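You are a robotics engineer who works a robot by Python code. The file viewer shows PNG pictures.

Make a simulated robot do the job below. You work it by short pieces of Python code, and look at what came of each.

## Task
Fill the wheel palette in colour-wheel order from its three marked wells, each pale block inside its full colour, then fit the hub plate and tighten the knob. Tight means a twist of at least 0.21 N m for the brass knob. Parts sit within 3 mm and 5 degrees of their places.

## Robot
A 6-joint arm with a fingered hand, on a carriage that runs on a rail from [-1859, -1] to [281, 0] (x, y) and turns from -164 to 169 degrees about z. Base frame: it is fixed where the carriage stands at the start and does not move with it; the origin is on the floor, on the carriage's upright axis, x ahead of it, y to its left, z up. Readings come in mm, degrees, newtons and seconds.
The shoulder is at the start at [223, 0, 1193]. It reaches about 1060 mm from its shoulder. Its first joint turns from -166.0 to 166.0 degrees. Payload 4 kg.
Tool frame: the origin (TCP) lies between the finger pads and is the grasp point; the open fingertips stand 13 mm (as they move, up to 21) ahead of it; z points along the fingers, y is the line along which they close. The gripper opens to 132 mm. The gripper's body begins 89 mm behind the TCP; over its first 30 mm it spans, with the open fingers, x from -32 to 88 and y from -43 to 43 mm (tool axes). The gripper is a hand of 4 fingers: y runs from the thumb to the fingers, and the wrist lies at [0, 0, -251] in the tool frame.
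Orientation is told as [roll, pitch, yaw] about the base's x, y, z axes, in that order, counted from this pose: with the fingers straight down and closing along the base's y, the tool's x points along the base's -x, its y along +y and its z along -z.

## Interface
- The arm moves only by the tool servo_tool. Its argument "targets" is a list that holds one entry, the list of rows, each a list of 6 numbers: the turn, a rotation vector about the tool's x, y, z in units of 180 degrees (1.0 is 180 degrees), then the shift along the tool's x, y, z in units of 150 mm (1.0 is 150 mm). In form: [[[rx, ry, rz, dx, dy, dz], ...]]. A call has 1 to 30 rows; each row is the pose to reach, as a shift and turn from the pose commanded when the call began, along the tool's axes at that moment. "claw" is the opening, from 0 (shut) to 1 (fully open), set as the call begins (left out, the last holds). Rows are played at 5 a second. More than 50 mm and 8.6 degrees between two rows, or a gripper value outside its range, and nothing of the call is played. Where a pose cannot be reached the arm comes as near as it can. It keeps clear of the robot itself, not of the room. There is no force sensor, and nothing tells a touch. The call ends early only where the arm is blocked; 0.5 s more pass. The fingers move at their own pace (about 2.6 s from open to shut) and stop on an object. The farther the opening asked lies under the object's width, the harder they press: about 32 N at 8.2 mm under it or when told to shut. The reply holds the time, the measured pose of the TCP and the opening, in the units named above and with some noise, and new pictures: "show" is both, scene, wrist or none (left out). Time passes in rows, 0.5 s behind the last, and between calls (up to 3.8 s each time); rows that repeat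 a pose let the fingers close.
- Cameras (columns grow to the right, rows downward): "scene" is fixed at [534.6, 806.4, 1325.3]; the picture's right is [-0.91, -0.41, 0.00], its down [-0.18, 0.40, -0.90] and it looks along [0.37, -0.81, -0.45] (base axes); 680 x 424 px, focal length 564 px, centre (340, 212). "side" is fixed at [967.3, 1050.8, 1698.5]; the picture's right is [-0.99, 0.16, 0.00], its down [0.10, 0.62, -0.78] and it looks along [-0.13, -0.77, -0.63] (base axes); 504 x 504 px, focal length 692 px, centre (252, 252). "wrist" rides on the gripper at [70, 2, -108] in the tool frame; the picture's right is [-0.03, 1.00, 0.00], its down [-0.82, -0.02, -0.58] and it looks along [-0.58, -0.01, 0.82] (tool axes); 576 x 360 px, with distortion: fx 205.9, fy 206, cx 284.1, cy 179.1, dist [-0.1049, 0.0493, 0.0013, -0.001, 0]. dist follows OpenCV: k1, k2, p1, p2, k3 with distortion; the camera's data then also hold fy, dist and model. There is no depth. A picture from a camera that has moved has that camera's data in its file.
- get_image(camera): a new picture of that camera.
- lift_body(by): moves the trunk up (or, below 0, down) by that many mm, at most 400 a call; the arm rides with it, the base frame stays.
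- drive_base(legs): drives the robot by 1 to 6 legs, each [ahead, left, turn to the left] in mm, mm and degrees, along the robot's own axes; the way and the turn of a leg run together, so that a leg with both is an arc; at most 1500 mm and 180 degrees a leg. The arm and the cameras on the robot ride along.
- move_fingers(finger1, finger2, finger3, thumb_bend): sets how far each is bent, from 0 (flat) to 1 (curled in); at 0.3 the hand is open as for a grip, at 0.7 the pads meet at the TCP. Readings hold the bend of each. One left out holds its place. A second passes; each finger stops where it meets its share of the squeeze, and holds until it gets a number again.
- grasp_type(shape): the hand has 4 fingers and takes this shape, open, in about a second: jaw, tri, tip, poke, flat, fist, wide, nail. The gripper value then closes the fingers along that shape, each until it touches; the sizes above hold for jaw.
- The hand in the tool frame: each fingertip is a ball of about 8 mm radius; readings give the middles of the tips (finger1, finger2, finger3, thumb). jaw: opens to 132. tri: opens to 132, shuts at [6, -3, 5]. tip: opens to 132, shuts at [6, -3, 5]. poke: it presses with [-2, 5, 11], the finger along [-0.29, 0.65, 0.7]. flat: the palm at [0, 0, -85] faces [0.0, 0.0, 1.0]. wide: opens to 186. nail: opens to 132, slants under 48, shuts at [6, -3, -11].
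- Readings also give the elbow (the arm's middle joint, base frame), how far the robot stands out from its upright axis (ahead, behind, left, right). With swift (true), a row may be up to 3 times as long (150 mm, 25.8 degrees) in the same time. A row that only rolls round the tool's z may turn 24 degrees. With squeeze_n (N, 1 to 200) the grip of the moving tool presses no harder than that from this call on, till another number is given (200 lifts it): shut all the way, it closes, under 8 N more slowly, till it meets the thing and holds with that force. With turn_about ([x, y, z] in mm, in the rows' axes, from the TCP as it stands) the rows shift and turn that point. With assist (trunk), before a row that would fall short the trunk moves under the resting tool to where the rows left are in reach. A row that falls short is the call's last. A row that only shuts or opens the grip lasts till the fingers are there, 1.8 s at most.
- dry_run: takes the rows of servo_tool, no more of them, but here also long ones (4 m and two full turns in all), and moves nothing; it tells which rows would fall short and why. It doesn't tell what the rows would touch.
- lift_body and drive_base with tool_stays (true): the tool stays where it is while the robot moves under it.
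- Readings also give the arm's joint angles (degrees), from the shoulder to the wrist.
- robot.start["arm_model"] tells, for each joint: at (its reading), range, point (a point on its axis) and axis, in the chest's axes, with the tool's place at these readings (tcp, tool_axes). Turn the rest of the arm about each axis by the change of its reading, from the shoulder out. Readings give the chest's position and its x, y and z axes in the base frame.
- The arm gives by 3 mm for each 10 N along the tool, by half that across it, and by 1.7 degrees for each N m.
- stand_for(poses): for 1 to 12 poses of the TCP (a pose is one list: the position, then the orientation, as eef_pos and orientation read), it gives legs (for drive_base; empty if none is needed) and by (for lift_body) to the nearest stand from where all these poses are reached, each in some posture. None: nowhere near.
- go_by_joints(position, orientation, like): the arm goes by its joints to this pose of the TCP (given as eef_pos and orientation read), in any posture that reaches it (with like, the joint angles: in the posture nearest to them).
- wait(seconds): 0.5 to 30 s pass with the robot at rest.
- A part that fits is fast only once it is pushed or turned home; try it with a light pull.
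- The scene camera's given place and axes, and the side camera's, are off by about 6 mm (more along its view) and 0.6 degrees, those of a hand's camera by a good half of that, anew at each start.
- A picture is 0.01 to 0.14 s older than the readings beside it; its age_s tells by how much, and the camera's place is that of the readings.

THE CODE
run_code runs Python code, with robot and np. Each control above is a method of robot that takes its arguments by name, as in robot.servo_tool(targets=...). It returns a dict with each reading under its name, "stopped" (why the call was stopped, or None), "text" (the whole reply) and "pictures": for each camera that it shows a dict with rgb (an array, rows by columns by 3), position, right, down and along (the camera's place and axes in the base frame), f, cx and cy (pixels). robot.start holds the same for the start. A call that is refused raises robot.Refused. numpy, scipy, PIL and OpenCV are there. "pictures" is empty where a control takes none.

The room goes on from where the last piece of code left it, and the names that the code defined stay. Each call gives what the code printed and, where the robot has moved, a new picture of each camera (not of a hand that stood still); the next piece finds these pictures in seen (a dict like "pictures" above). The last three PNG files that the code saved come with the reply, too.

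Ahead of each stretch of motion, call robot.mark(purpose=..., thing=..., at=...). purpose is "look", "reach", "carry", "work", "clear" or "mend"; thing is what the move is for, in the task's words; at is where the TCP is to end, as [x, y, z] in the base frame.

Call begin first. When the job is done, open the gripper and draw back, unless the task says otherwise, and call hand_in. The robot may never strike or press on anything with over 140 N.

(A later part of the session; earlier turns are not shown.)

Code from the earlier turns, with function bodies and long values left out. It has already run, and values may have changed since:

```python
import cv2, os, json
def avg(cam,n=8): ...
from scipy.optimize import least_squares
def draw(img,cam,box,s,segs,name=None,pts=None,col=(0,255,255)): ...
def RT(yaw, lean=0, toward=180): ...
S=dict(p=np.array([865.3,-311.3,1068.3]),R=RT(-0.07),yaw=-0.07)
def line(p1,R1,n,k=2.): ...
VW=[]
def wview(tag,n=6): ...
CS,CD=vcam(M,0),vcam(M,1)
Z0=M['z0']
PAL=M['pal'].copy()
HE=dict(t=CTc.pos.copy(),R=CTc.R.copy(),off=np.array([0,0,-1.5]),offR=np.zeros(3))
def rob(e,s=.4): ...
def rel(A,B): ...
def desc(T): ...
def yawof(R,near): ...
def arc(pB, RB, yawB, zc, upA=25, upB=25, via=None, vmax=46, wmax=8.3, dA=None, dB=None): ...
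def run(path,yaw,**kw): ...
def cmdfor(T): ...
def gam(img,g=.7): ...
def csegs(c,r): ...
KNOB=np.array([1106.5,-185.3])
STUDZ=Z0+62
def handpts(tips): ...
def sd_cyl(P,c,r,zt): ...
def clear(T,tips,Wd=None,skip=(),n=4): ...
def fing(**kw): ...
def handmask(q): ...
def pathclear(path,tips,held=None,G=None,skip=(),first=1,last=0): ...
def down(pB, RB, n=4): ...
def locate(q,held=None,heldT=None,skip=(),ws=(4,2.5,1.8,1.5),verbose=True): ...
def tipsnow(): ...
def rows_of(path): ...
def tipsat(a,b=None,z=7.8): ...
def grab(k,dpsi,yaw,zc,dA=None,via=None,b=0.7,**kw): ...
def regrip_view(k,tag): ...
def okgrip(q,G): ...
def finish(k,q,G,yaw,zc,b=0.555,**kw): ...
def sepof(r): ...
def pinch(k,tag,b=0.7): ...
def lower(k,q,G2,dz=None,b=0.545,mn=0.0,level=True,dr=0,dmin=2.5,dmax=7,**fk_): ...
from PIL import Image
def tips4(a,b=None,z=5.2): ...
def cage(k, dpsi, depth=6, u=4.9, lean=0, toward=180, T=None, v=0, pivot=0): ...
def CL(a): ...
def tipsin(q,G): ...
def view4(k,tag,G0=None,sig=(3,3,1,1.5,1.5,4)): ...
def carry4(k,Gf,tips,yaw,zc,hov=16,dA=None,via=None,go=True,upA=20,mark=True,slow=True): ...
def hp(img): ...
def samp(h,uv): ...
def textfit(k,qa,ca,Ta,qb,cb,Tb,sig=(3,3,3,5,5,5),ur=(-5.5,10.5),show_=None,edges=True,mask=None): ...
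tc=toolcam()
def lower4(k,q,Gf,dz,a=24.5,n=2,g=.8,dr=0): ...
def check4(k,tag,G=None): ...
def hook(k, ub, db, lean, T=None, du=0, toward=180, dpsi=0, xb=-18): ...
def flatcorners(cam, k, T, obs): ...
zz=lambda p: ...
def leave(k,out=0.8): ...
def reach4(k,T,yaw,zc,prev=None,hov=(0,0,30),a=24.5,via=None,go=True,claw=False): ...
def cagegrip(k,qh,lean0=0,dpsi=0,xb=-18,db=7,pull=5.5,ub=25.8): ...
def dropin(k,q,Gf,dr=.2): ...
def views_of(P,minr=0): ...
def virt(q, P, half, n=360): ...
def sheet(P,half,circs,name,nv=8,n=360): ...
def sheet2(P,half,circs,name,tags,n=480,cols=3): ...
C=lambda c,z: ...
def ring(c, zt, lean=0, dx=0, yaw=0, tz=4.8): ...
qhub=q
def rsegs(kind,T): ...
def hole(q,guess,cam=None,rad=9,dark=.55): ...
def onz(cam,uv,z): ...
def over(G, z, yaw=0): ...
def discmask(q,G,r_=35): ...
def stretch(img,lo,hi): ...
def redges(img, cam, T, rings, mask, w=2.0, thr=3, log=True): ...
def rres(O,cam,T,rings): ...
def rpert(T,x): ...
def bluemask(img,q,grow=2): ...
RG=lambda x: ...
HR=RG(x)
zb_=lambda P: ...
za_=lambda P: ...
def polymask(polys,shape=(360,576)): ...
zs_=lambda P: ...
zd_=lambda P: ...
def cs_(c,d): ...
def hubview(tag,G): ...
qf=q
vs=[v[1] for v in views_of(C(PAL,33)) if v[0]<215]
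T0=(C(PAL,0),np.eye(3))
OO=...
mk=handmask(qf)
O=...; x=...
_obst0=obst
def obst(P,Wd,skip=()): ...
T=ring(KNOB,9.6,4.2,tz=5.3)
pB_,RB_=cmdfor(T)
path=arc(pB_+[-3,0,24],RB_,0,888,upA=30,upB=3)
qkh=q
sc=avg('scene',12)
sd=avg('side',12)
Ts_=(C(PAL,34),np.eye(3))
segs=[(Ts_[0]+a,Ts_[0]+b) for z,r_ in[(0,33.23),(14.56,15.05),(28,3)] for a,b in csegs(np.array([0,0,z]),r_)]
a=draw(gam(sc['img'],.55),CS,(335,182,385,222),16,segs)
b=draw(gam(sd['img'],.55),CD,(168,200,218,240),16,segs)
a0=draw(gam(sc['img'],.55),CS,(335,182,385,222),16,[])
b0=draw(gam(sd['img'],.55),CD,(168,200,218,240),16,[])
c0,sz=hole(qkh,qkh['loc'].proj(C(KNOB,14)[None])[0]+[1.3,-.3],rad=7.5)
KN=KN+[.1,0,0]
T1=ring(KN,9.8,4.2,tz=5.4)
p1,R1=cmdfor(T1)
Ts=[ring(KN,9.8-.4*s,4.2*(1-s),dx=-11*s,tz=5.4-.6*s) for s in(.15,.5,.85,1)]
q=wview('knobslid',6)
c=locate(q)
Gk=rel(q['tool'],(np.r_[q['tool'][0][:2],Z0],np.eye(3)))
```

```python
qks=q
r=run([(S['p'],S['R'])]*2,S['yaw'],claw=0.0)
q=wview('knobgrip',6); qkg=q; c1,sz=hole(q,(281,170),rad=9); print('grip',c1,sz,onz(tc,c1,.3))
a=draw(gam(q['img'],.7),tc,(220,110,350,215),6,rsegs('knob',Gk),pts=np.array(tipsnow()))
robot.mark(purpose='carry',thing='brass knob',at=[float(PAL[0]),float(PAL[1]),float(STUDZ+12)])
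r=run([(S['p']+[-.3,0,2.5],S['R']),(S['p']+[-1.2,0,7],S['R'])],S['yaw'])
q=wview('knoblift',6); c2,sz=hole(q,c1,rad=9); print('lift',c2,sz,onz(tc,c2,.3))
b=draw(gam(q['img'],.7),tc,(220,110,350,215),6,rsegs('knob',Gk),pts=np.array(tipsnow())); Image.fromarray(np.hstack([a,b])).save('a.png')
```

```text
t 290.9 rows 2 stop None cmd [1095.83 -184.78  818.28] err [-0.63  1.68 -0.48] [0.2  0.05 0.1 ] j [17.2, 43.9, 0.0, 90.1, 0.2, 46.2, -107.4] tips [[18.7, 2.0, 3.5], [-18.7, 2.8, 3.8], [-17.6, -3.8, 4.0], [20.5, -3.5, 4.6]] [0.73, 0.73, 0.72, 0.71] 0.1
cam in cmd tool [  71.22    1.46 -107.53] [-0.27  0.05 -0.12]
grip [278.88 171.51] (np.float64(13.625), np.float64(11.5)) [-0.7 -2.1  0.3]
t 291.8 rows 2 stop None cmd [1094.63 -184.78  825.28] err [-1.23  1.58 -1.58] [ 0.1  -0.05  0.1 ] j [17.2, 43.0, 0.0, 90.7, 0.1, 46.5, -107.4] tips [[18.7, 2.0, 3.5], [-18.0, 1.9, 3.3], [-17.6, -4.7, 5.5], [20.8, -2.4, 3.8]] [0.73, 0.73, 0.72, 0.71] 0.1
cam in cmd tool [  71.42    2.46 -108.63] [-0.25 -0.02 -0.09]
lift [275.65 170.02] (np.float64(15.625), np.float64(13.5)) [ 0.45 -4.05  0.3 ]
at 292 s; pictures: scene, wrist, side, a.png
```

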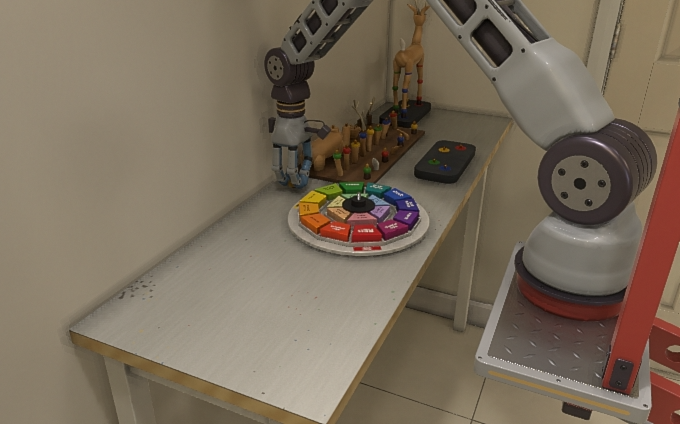

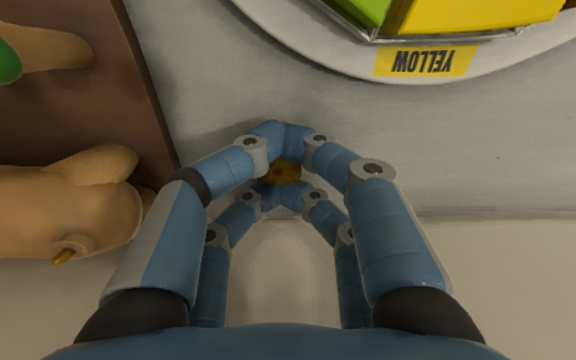

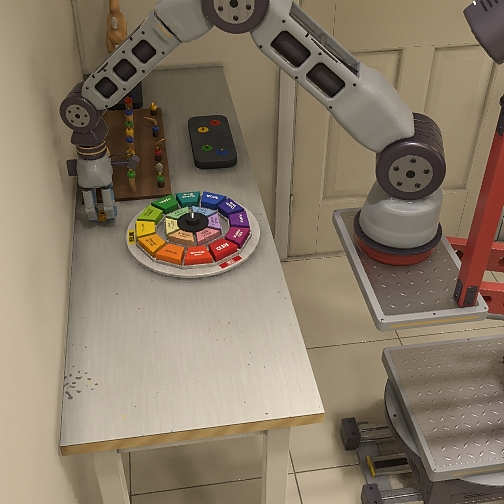

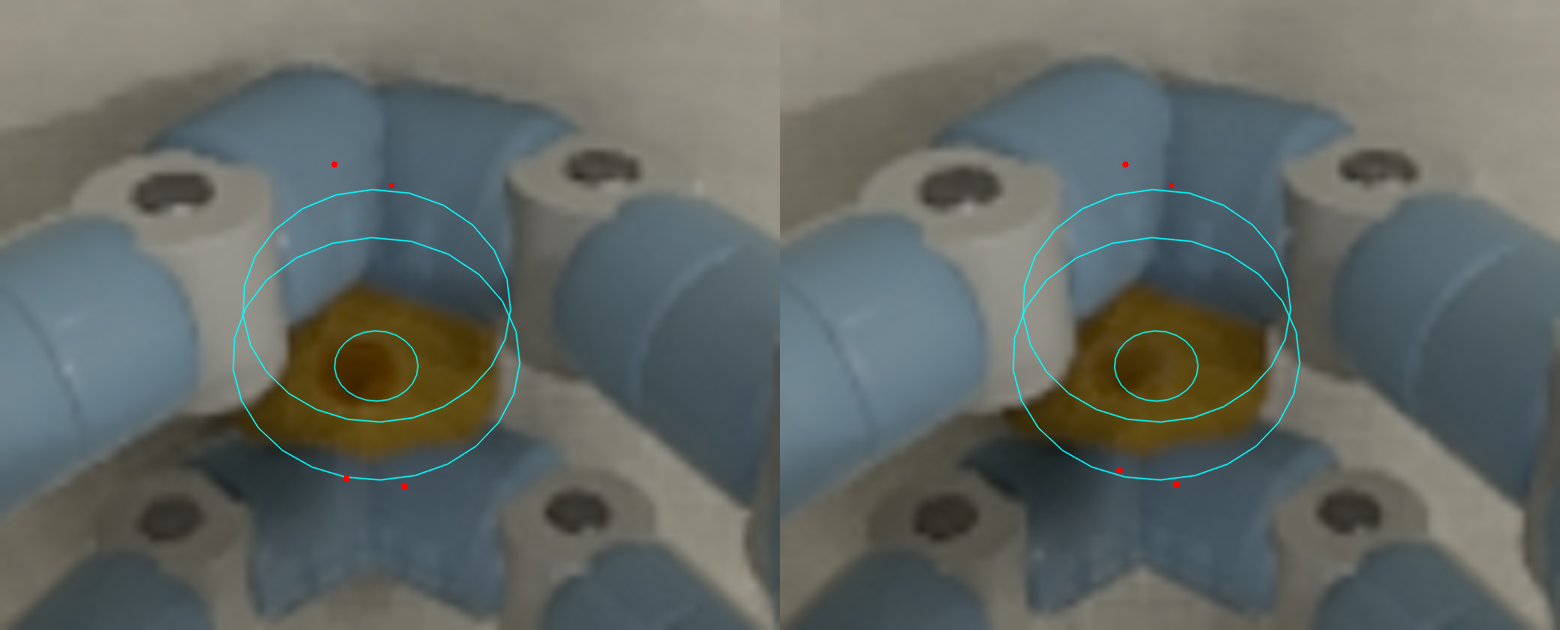

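```python
r=run([(S['p']+[-.2,0,1],S['R']),(S['p']+[-.4,0,2],S['R']),(S['p']+[-.6,0,3],S['R'])],S['yaw'],claw=0.02)
q=wview('knoblift2',8); c2,sz=hole(q,c2,rad=9); print('lift',c2,sz,onz(tc,c2,.3))
a=draw(gam(q['img'],.6),tc,(220,110,350,215),8,rsegs('knob',Gk),'a.png',pts=np.array(tipsnow()))
sd=avg('side',8); sc=avg('scene',8)
a=draw(gam(sc['img'],.6),CS,(265,160,315,200),14,[]); b=draw(gam(sd['img'],.6),CD,(75,195,125,235),14,[]); Image.fromarray(np.hstack([a,b])).save('b.png')
```

```text
t 292.8 rows 3 stop None cmd [1094.03 -184.78  828.28] err [-2.73  0.28 -1.58] [0.2  0.05 0.1 ] j [17.3, 42.7, 0.0, 90.7, 0.2, 46.8, -107.5] tips [[18.0, 10.9, 4.9], [-18.4, 10.6, 4.7], [-17.7, -9.9, 4.8], [21.3, -13.5, 6.2]] [0.69, 0.69, 0.69, 0.68] 5.3
cam in cmd tool [  71.02    1.46 -108.03] [-0.23 -0.01 -0.1 ]
lift [265.77 170.64] (np.float64(10.0), np.float64(14.625)) [  0.15 -10.19   0.3 ]
at 293 s; pictures: scene, wrist, side, a.png, b.png
```

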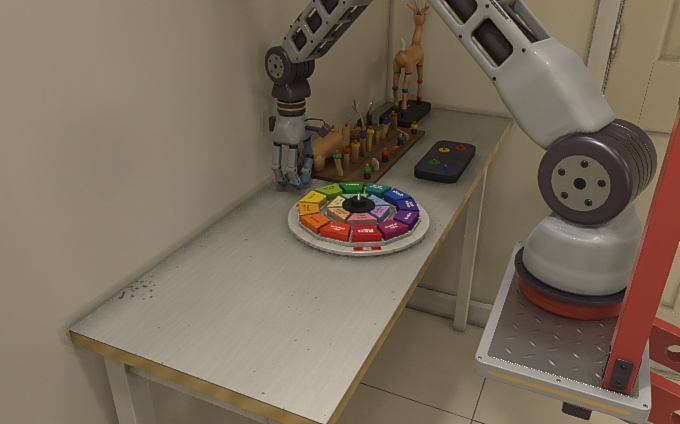

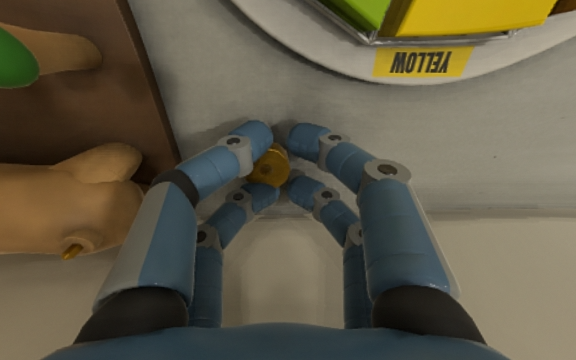

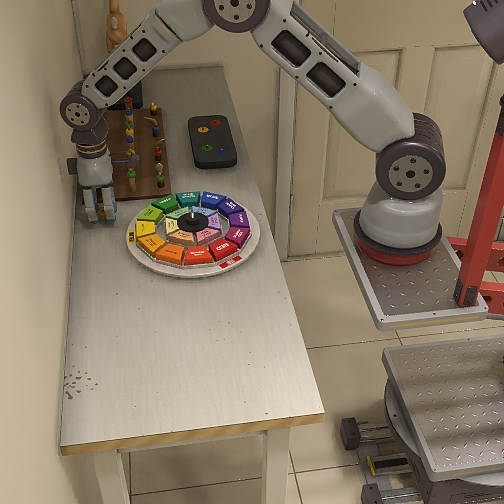

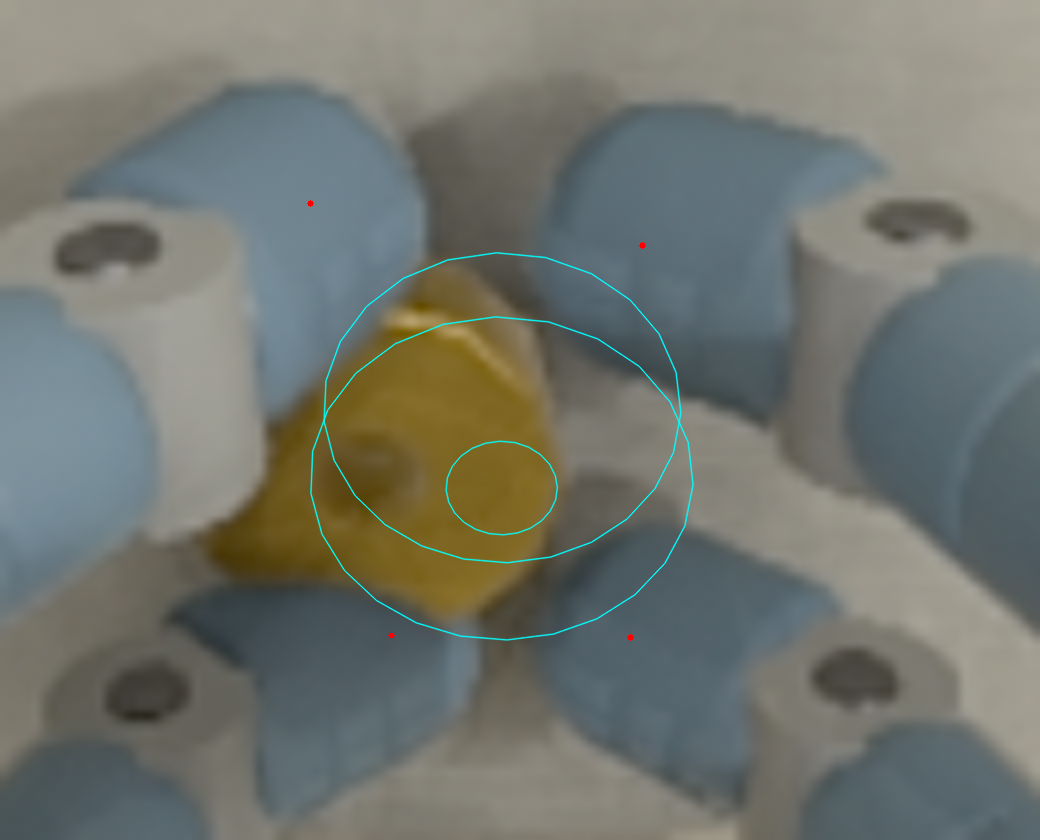

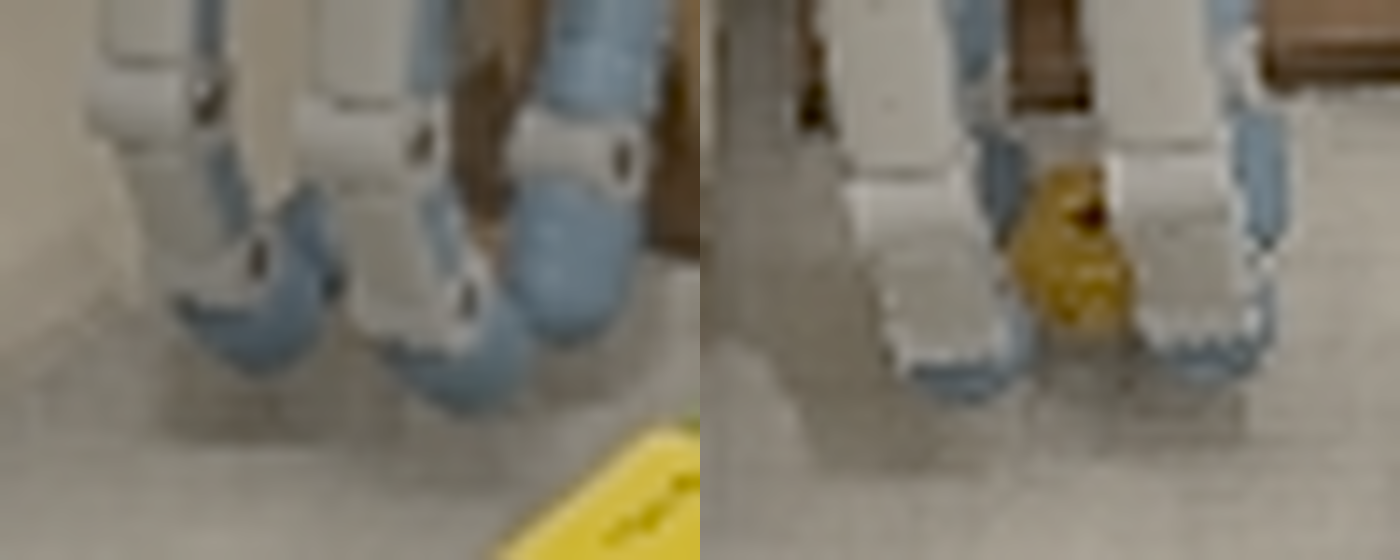

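```python
p0=S['p'].copy(); p1=np.r_[p0[0]-2,p0[1],819.2]
robot.mark(purpose='mend',thing='brass knob',at=[float(v) for v in p1])
r=run([(p0+(p1-p0)*s,S['R']) for s in(.4,.8,1)],S['yaw'])
r=fing(thumb_bend=.5)
q=wview('knobset',6); q['mask']=handmask(q); c=locate(q)
a=draw(gam(q['img'],.6),tc,(190,100,350,220),7,[],'a.png',pts=np.array(tipsnow()))
sd=avg('side',8); sc=avg('scene',8)
a=draw(gam(sc['img'],.6),CS,(265,160,315,200),14,[]); b=draw(gam(sd['img'],.6),CD,(75,195,125,235),14,[]); Image.fromarray(np.hstack([a,b])).save('b.png')
```

```text
t 294.1 rows 3 stop None cmd [1092.03 -184.78  819.2 ] err [-1.03  0.98 -0.9 ] [0.2  0.05 0.1 ] j [17.3, 43.3, 0.0, 91.2, 0.2, 45.7, -107.5] tips [[18.2, 9.3, 4.9], [-18.4, 10.6, 4.7], [-17.4, -9.5, 5.6], [19.6, -9.1, 4.9]] [0.69, 0.69, 0.68, 0.69] 4.3
t 295.5 None [[18.2, 9.3, 4.9], [-18.4, 10.6, 4.7], [-16.9, -11.2, 5.4], [18.9, -39.7, 4.8]] [0.69, 0.69, 0.68, 0.5]
cam in cmd tool [  70.72    2.16 -107.62] [-0.26 -0.04 -0.17]
knobset n 98 med 0.16 tool-cmd [-0.31  0.95 -1.17] [ 0.08 -0.2  -0.05]
at 296 s; pictures: scene, wrist, side, a.png, b.png
```

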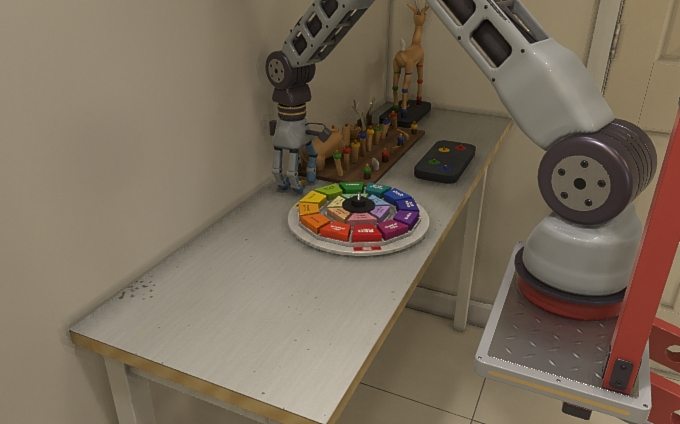

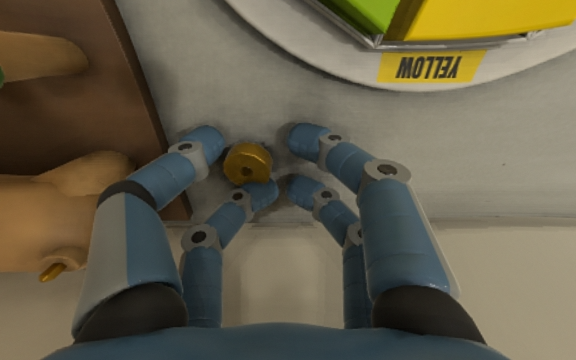

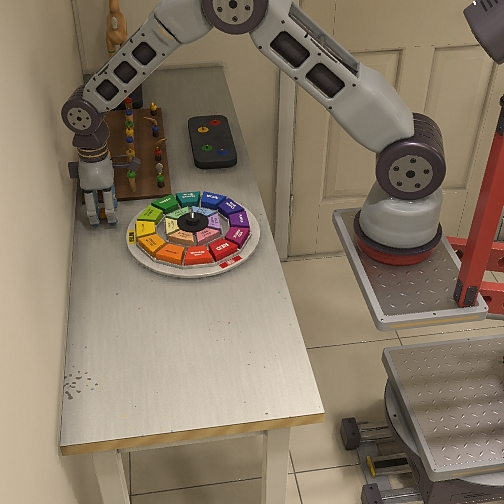

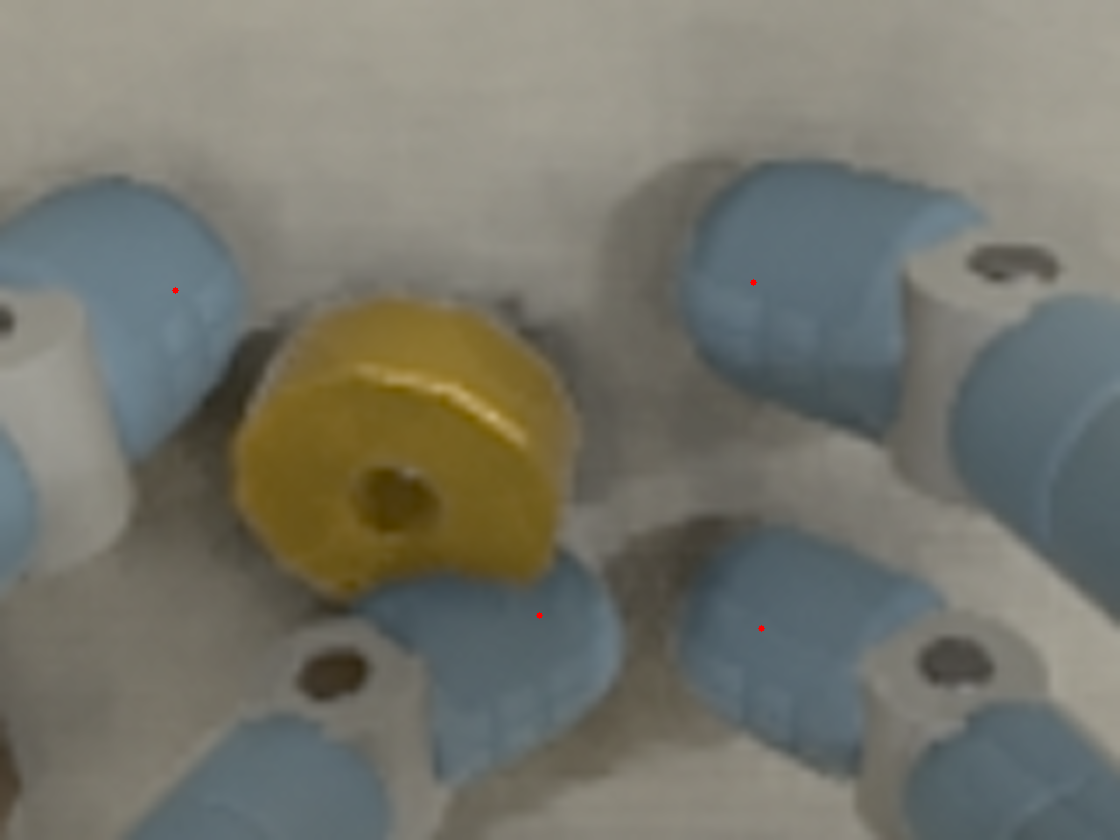

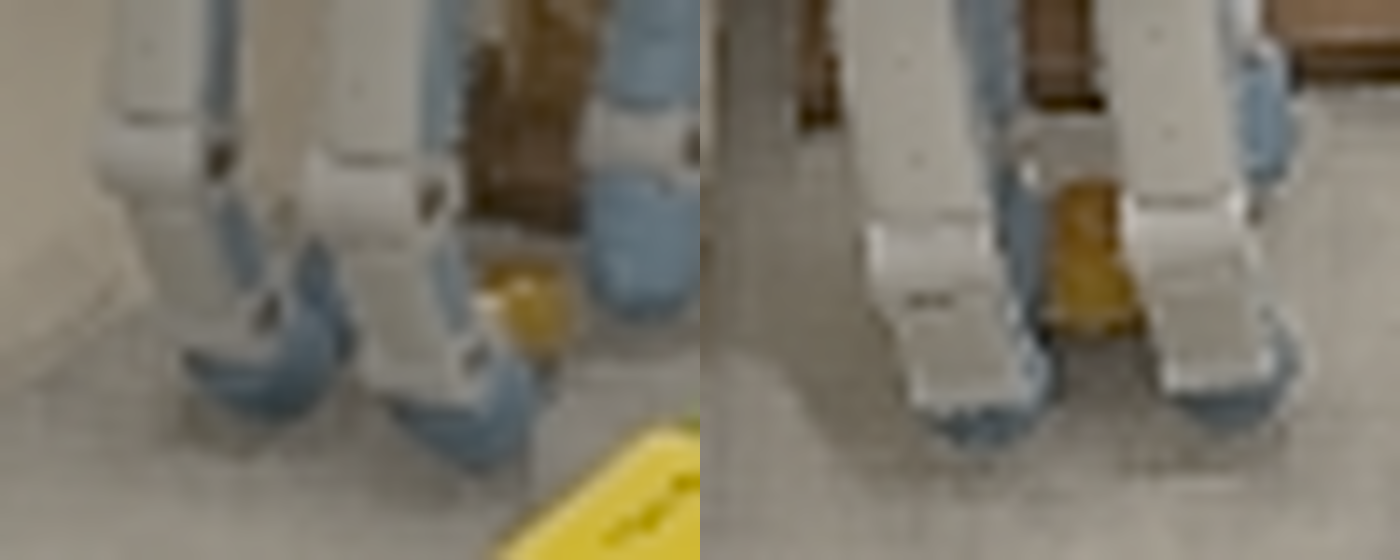

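```python
qset=q
def goldmask(img):
    f=img.astype(float); return (f[...,0]-f[...,2])/(f[...,0]+f[...,2]+20)
def ksegs(T,ph=0,rv=15.1):
    t=np.radians(ph+30*np.arange(13)); out=[]
    for z in(3,14):
        P=np.c_[rv*np.cos(t),rv*np.sin(t),np.full(13,z)]@T[1].T+T[0]; out+=list(zip(P,P[1:]))
    return out+[(T[0]+T[1]@a,T[0]+T[1]@b) for a,b in csegs(np.array([0,0,14]),4.3)]
c0,sz=hole(q,(246,171),rad=9); Kn=onz(q['loc'],c0,Z0+14); print(c0,Kn,rel(q['tool'],(Kn,np.eye(3)))[0])
a=draw(gam(q['img'],.6),q['loc'],(210,130,290,200),10,ksegs((np.r_[Kn[:2],Z0],np.eye(3)),10))
c1_,sz=hole(qks,(281,170),rad=9); Kn1=onz(tc,c1_,.2); b=draw(gam(qks['img'],.6),tc,(240,130,320,200),10,ksegs((Kn1+[0,0,14],Gk[1]),15))
Image.fromarray(np.hstack([a,b])).save('a.png')
```

```text
[246.52 172.63] [1093.22 -206.37  816.88] [ -1.56 -22.53   1.12]
at 296 s; pictures: a.png
```

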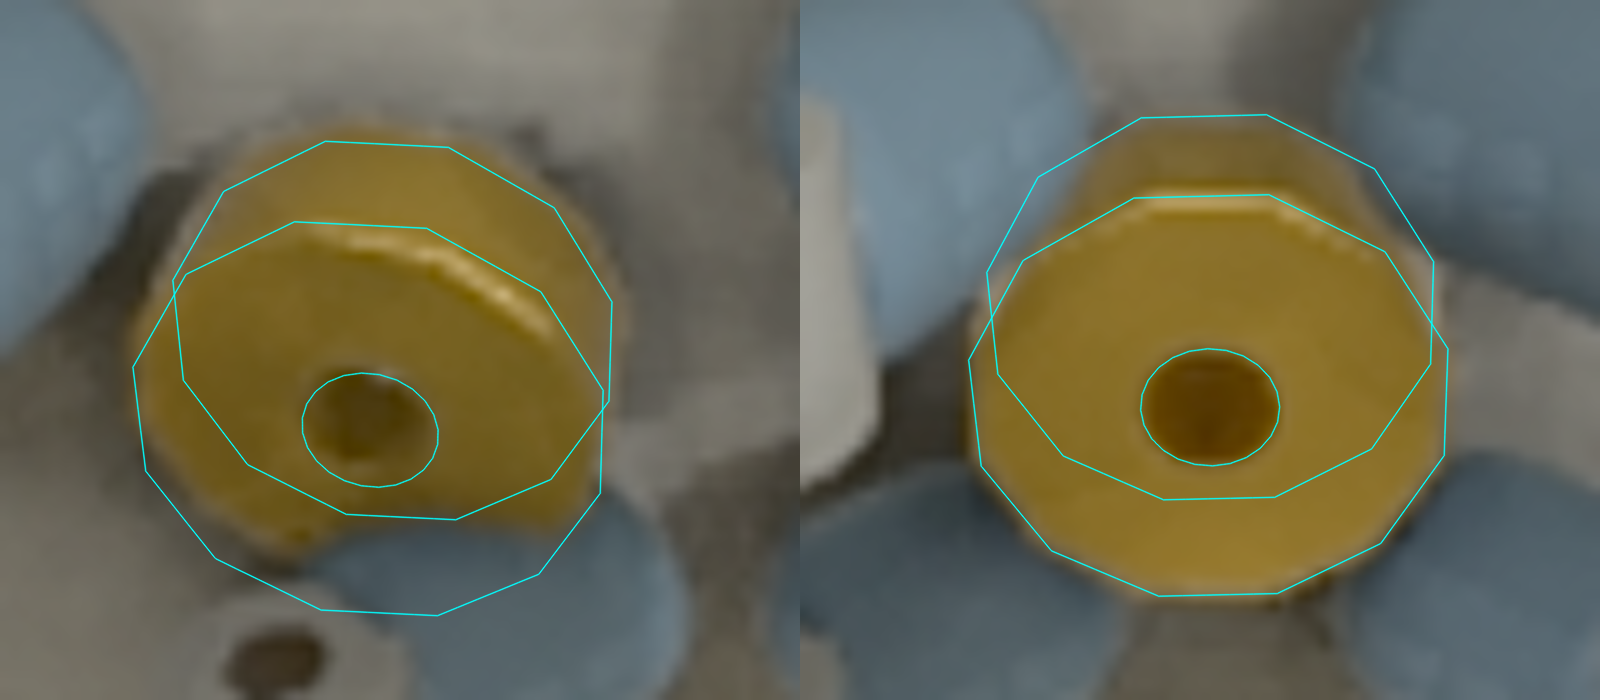

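```python
HE['off']=np.array([-0.4,0.6,-1.0])
p0=S['p'].copy()
r=run([(p0+[.7,.3,3],S['R']),(p0+[1,.5,10],S['R']),(p0+[0,0,18],S['R'])],0)
PK=np.array([-18,0,5.2])
def kpinch(c,zt,yaw=0): R=RT(yaw); return (np.r_[c[:2],Z0+zt]-R@PK,R)
T=kpinch(np.array([1090.5,-206]),9.6); print(clear(T,tips4(28),skip=['knob'],n=3))
p1,R1=cmdfor(T); r=run(line(p1+[0,0,19],R1,4,1.5),0,claw=CL(28))
q=wview('knobhover2',8); q['mask']=handmask(q); c=locate(q)
c0,sz=hole(q,q['loc'].proj(np.array([[1090.5,-206,Z0+14]]))[0],rad=8); Kn=onz(q['loc'],c0,Z0+14); print(c0,sz,Kn)
draw(gam(q['img'],.6),q['loc'],(230,130,340,220),9,ksegs((np.r_[Kn[:2],Z0],np.eye(3)),10),'a.png');
```

```text
t 296.7 rows 3 stop None cmd [1092.03 -184.78  837.2 ] err [-0.93 -0.42 -2.1 ] [0.2  0.05 0.1 ] j [17.3, 41.8, 0.0, 91.0, 0.2, 47.5, -107.5] tips [[18.2, 9.3, 4.9], [-18.4, 10.6, 4.7], [-16.9, -11.2, 5.4], [18.9, -39.7, 4.8]] [0.69, 0.69, 0.68, 0.5] 36.3
[(-0.4, 'kit', 'f3p'), (1.9, 'table', 'f1d'), (12.5, 'pal', 'f1d')]
t 297.9 rows 4 stop None cmd [1072.9  -206.6   837.68] err [-0.8   0.6  -0.08] [ 0.2  -0.05  0.1 ] j [20.0, 40.6, 0.0, 93.4, 0.2, 46.3, -110.1] tips [[18.4, 27.0, 5.3], [-17.9, 28.8, 5.4], [-17.8, -28.0, 5.4], [17.5, -27.5, 4.8]] [0.58, 0.58, 0.58, 0.58] 39.3
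cam in cmd tool [  71.48    0.28 -106.53] [-0.26 -0.08 -0.11]
knobhover2 n 226 med 0.15 tool-cmd [-0.89  0.1  -1.3 ] [ 0.06 -0.15  0.02]
[286.61 175.15] (np.float64(11.5), np.float64(9.25)) [1088.5  -203.78  816.88]
at 298 s; pictures: scene, wrist, side, a.png
```

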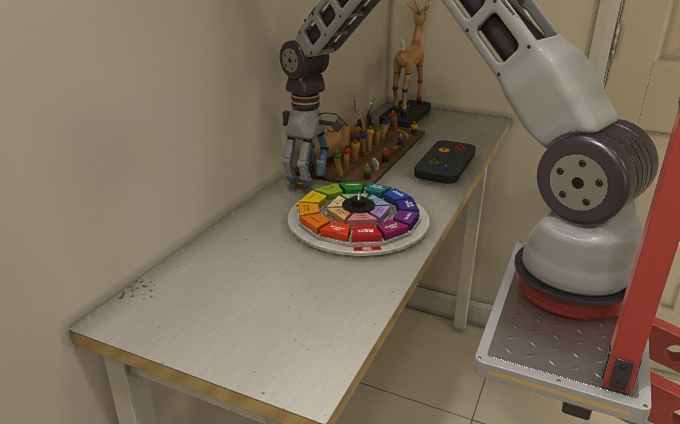

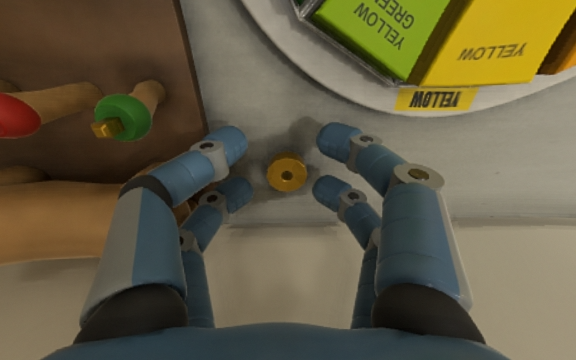

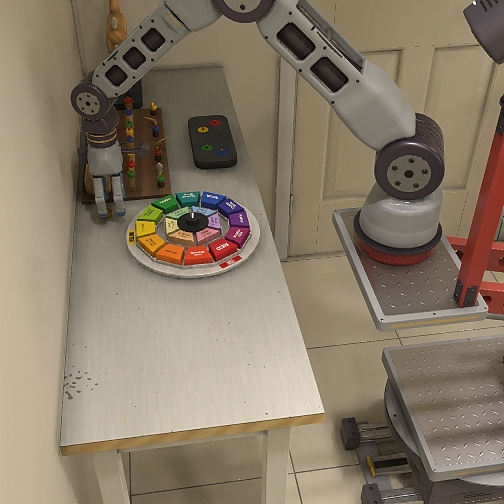

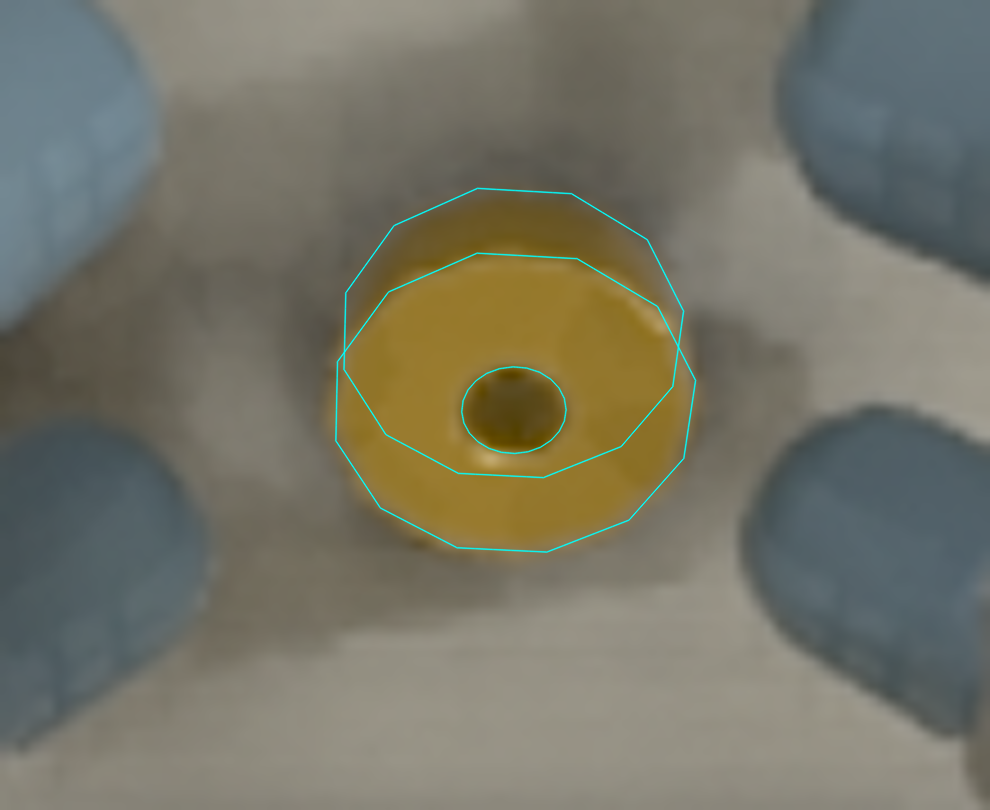

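```python
qkh2=q
sd=avg('side',10); sc=avg('scene',10)
st=robot.start['pictures']
P,Rr,L=handpts(tipsnow()); Pw=P@q['tool'][1].T+q['tool'][0]; m=np.isin(L,['f3p','thp','f3m','thm'])
print('outermost finger y',(Pw[m,1]-Rr[m]).min().round(1),'at z',(Pw[m][(Pw[m,1]-Rr[m]).argmin()]-[0,0,Z0]).round(0))
# green-capped peg and deer body from two wrist views
Image.fromarray(np.hstack([cv2.resize(gam(v['img'])[40:320,0:260],None,fx=3,fy=3,interpolation=cv2.INTER_CUBIC) for v in(qkh2,qkh)])).save('a.png')
qy=[v for v in VW if v['tag']=='pYfree'][-1]
a=draw(gam(sd['img']),CD,(70,100,190,230),6,[]); b=draw(gam(st['side']['rgb']),CD,(70,100,190,230),6,[]); Image.fromarray(np.hstack([a,b])).save('b.png')
Image.fromarray(cv2.resize(gam(qy['img'])[100:340,0:260],None,fx=4,fy=4,interpolation=cv2.INTER_CUBIC)).save('c.png')
```

```text
outermost finger y -266.0 at z [1091. -257.   81.]
at 298 s; pictures: a.png, b.png, c.png
```

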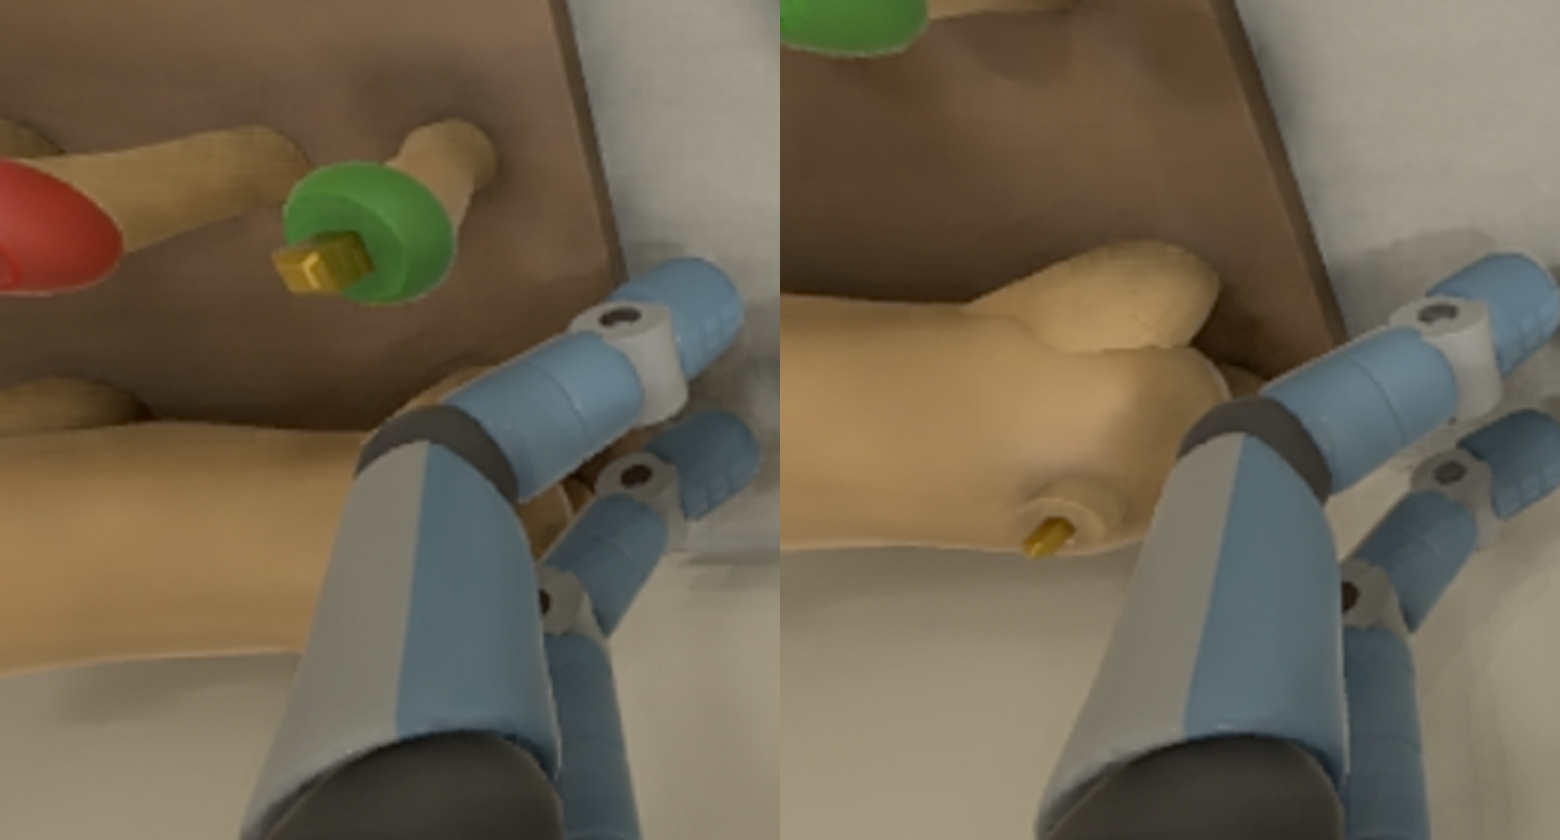

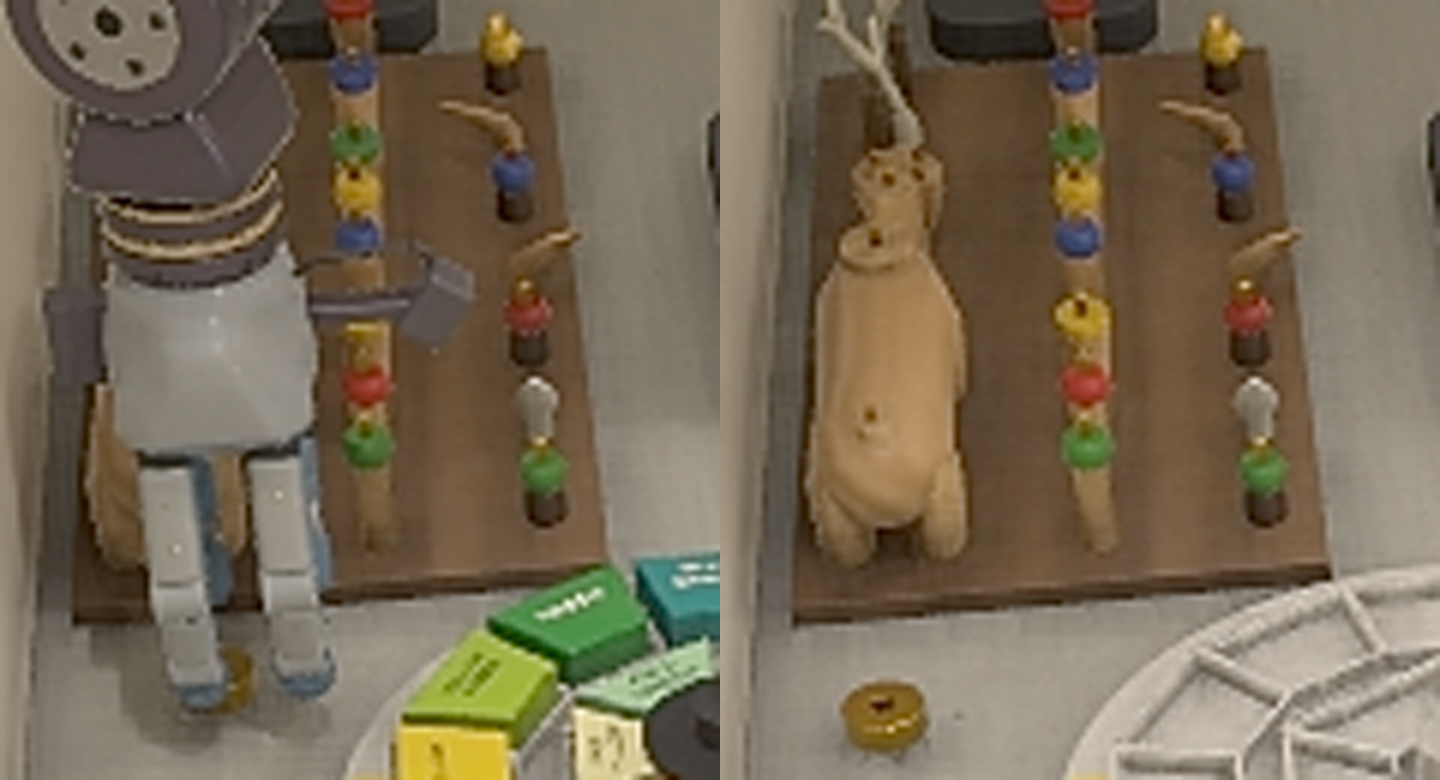

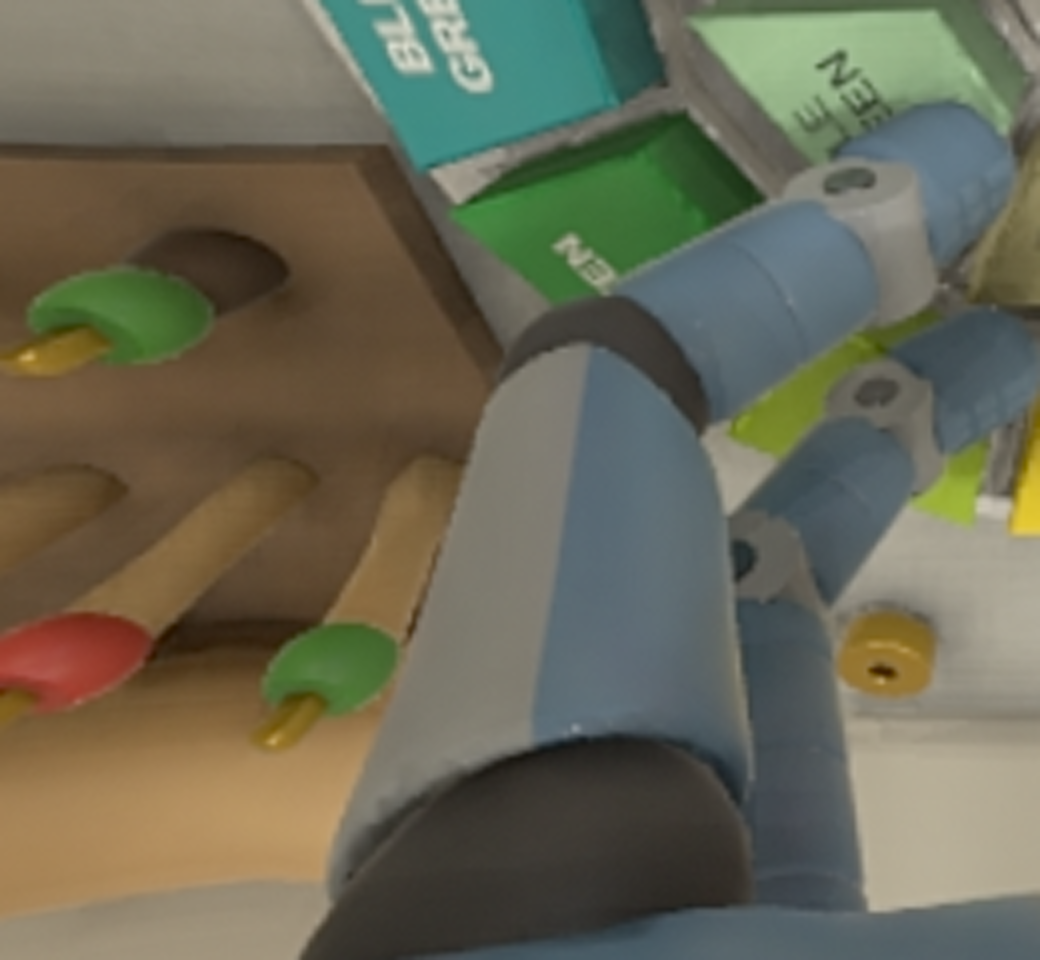

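```python
def tri2(cs,uvs,x0):
    s=least_squares(lambda X:np.concatenate([c.proj(X[None])[0]-np.array(u) for c,u in zip(cs,uvs)]),x0); return (s.x-[0,0,Z0]).round(1),s.fun.round(1)
print('green cap',tri2([qkh2['loc'],CD,qy['loc']],[(123,117),(130.7,174),(82.5,267)],np.array([1030,-280,880.])))
print('tail pin',tri2([qkh['loc'],CD],[(86.7,221.7),(94.8,168.2)],np.array([1120,-290,880.])))
print('hip stub',tri2([qkh['loc'],CD],[(135,135),(107.5,189)],np.array([1090,-270,830.])))
print('rump',tri2([qkh['loc'],CD],[(143,172),(98,184)],np.array([1115,-270,860.])))
T=kpinch(Kn,9.6); P,Rr,L=handpts(tips4(28)); Pw=P@T[1].T+T[0]
for l in('f3d','f3m','f3p','thd','thm','thp'):
    m=L==l; i=(Pw[m,1]-Rr[m]).argmin(); print(l,(Pw[m][i]-[0,Rr[m][i],Z0]).round(0))
```

```text
green cap (array([1026.1, -268.4,   62.6]), array([-0.1,  0.1,  0.5, -0.1,  0.2,  0. ]))
tail pin (array([1103.8, -285.1,   76. ]), array([ 0.1, -0.1, -0.1, -0.6]))
hip stub (array([1083.6, -282.3,   19.7]), array([ 0. , -0.1, -0.2, -0.2]))
rump (array([1100.9, -274.4,   38.2]), array([-0.1,  0.1,  0.3,  0.5]))
f3d [1090. -254.   31.]
f3m [1090. -263.   62.]
f3p [1090. -263.   62.]
thd [1053. -249.   35.]
thm [1053. -263.   64.]
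thp [1053. -263.   64.]
at 298 s; pictures: none, as the robot has not moved
```

```python
HE['off']=np.array([-0.7,0.2,-1.1])
T=kpinch(Kn,9.7); p1,R1=cmdfor(T)
r=run(down(p1,R1,4),0)
r=run([(S['p'],S['R'])]*2,0,claw=CL(14),squeeze_n=14)
q=wview('knobpinch',8); q['mask']=handmask(q); c=locate(q); zk=q['tool'][0][2]-Z0
c1,sz=hole(q,tc.proj(np.array([[-18,0,zk-14]]))[0],rad=8); K1=onz(tc,c1,zk-14); print('zk',zk,c1,sz,K1)
draw(gam(q['img'],.6),tc,(230,140,340,230),9,ksegs((K1+[0,0,14],Gk[1]),15),'a.png',pts=np.array(tipsnow())); qkp=q
```

```text
t 298.9 rows 4 stop None cmd [1071.2  -203.98  818.88] err [-0.7   0.98 -0.58] [0.2  0.05 0.1 ] j [19.7, 41.9, 0.0, 94.2, 0.2, 44.2, -109.8] tips [[18.4, 27.0, 5.3], [-17.9, 28.8, 5.4], [-17.8, -28.0, 5.4], [17.5, -27.5, 4.8]] [0.58, 0.58, 0.58, 0.58] 39.3
t 304.3 rows 2 stop None cmd [1071.2  -203.98  818.88] err [-0.6   0.98 -0.68] [0.2  0.05 0.1 ] j [19.7, 41.9, 0.0, 94.2, 0.2, 44.2, -109.8] tips [[17.2, 3.6, -1.7], [-17.6, 20.0, 5.0], [-17.8, -20.4, 5.4], [18.7, -9.0, -0.4]] [0.73, 0.63, 0.63, 0.65] 21.2
cam in cmd tool [  72.18    0.46 -108.63] [-0.23  0.07 -0.03]
knobpinch n 215 med 0.18 tool-cmd [-0.87  0.58 -0.07] [ 0.03 -0.29  0.05]
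zk 15.926466172037294 [282.91 191.81] (np.float64(11.875), np.float64(9.875)) [-18.14  -0.03   1.93]
at 307 s; pictures: scene, wrist, side, a.png
```

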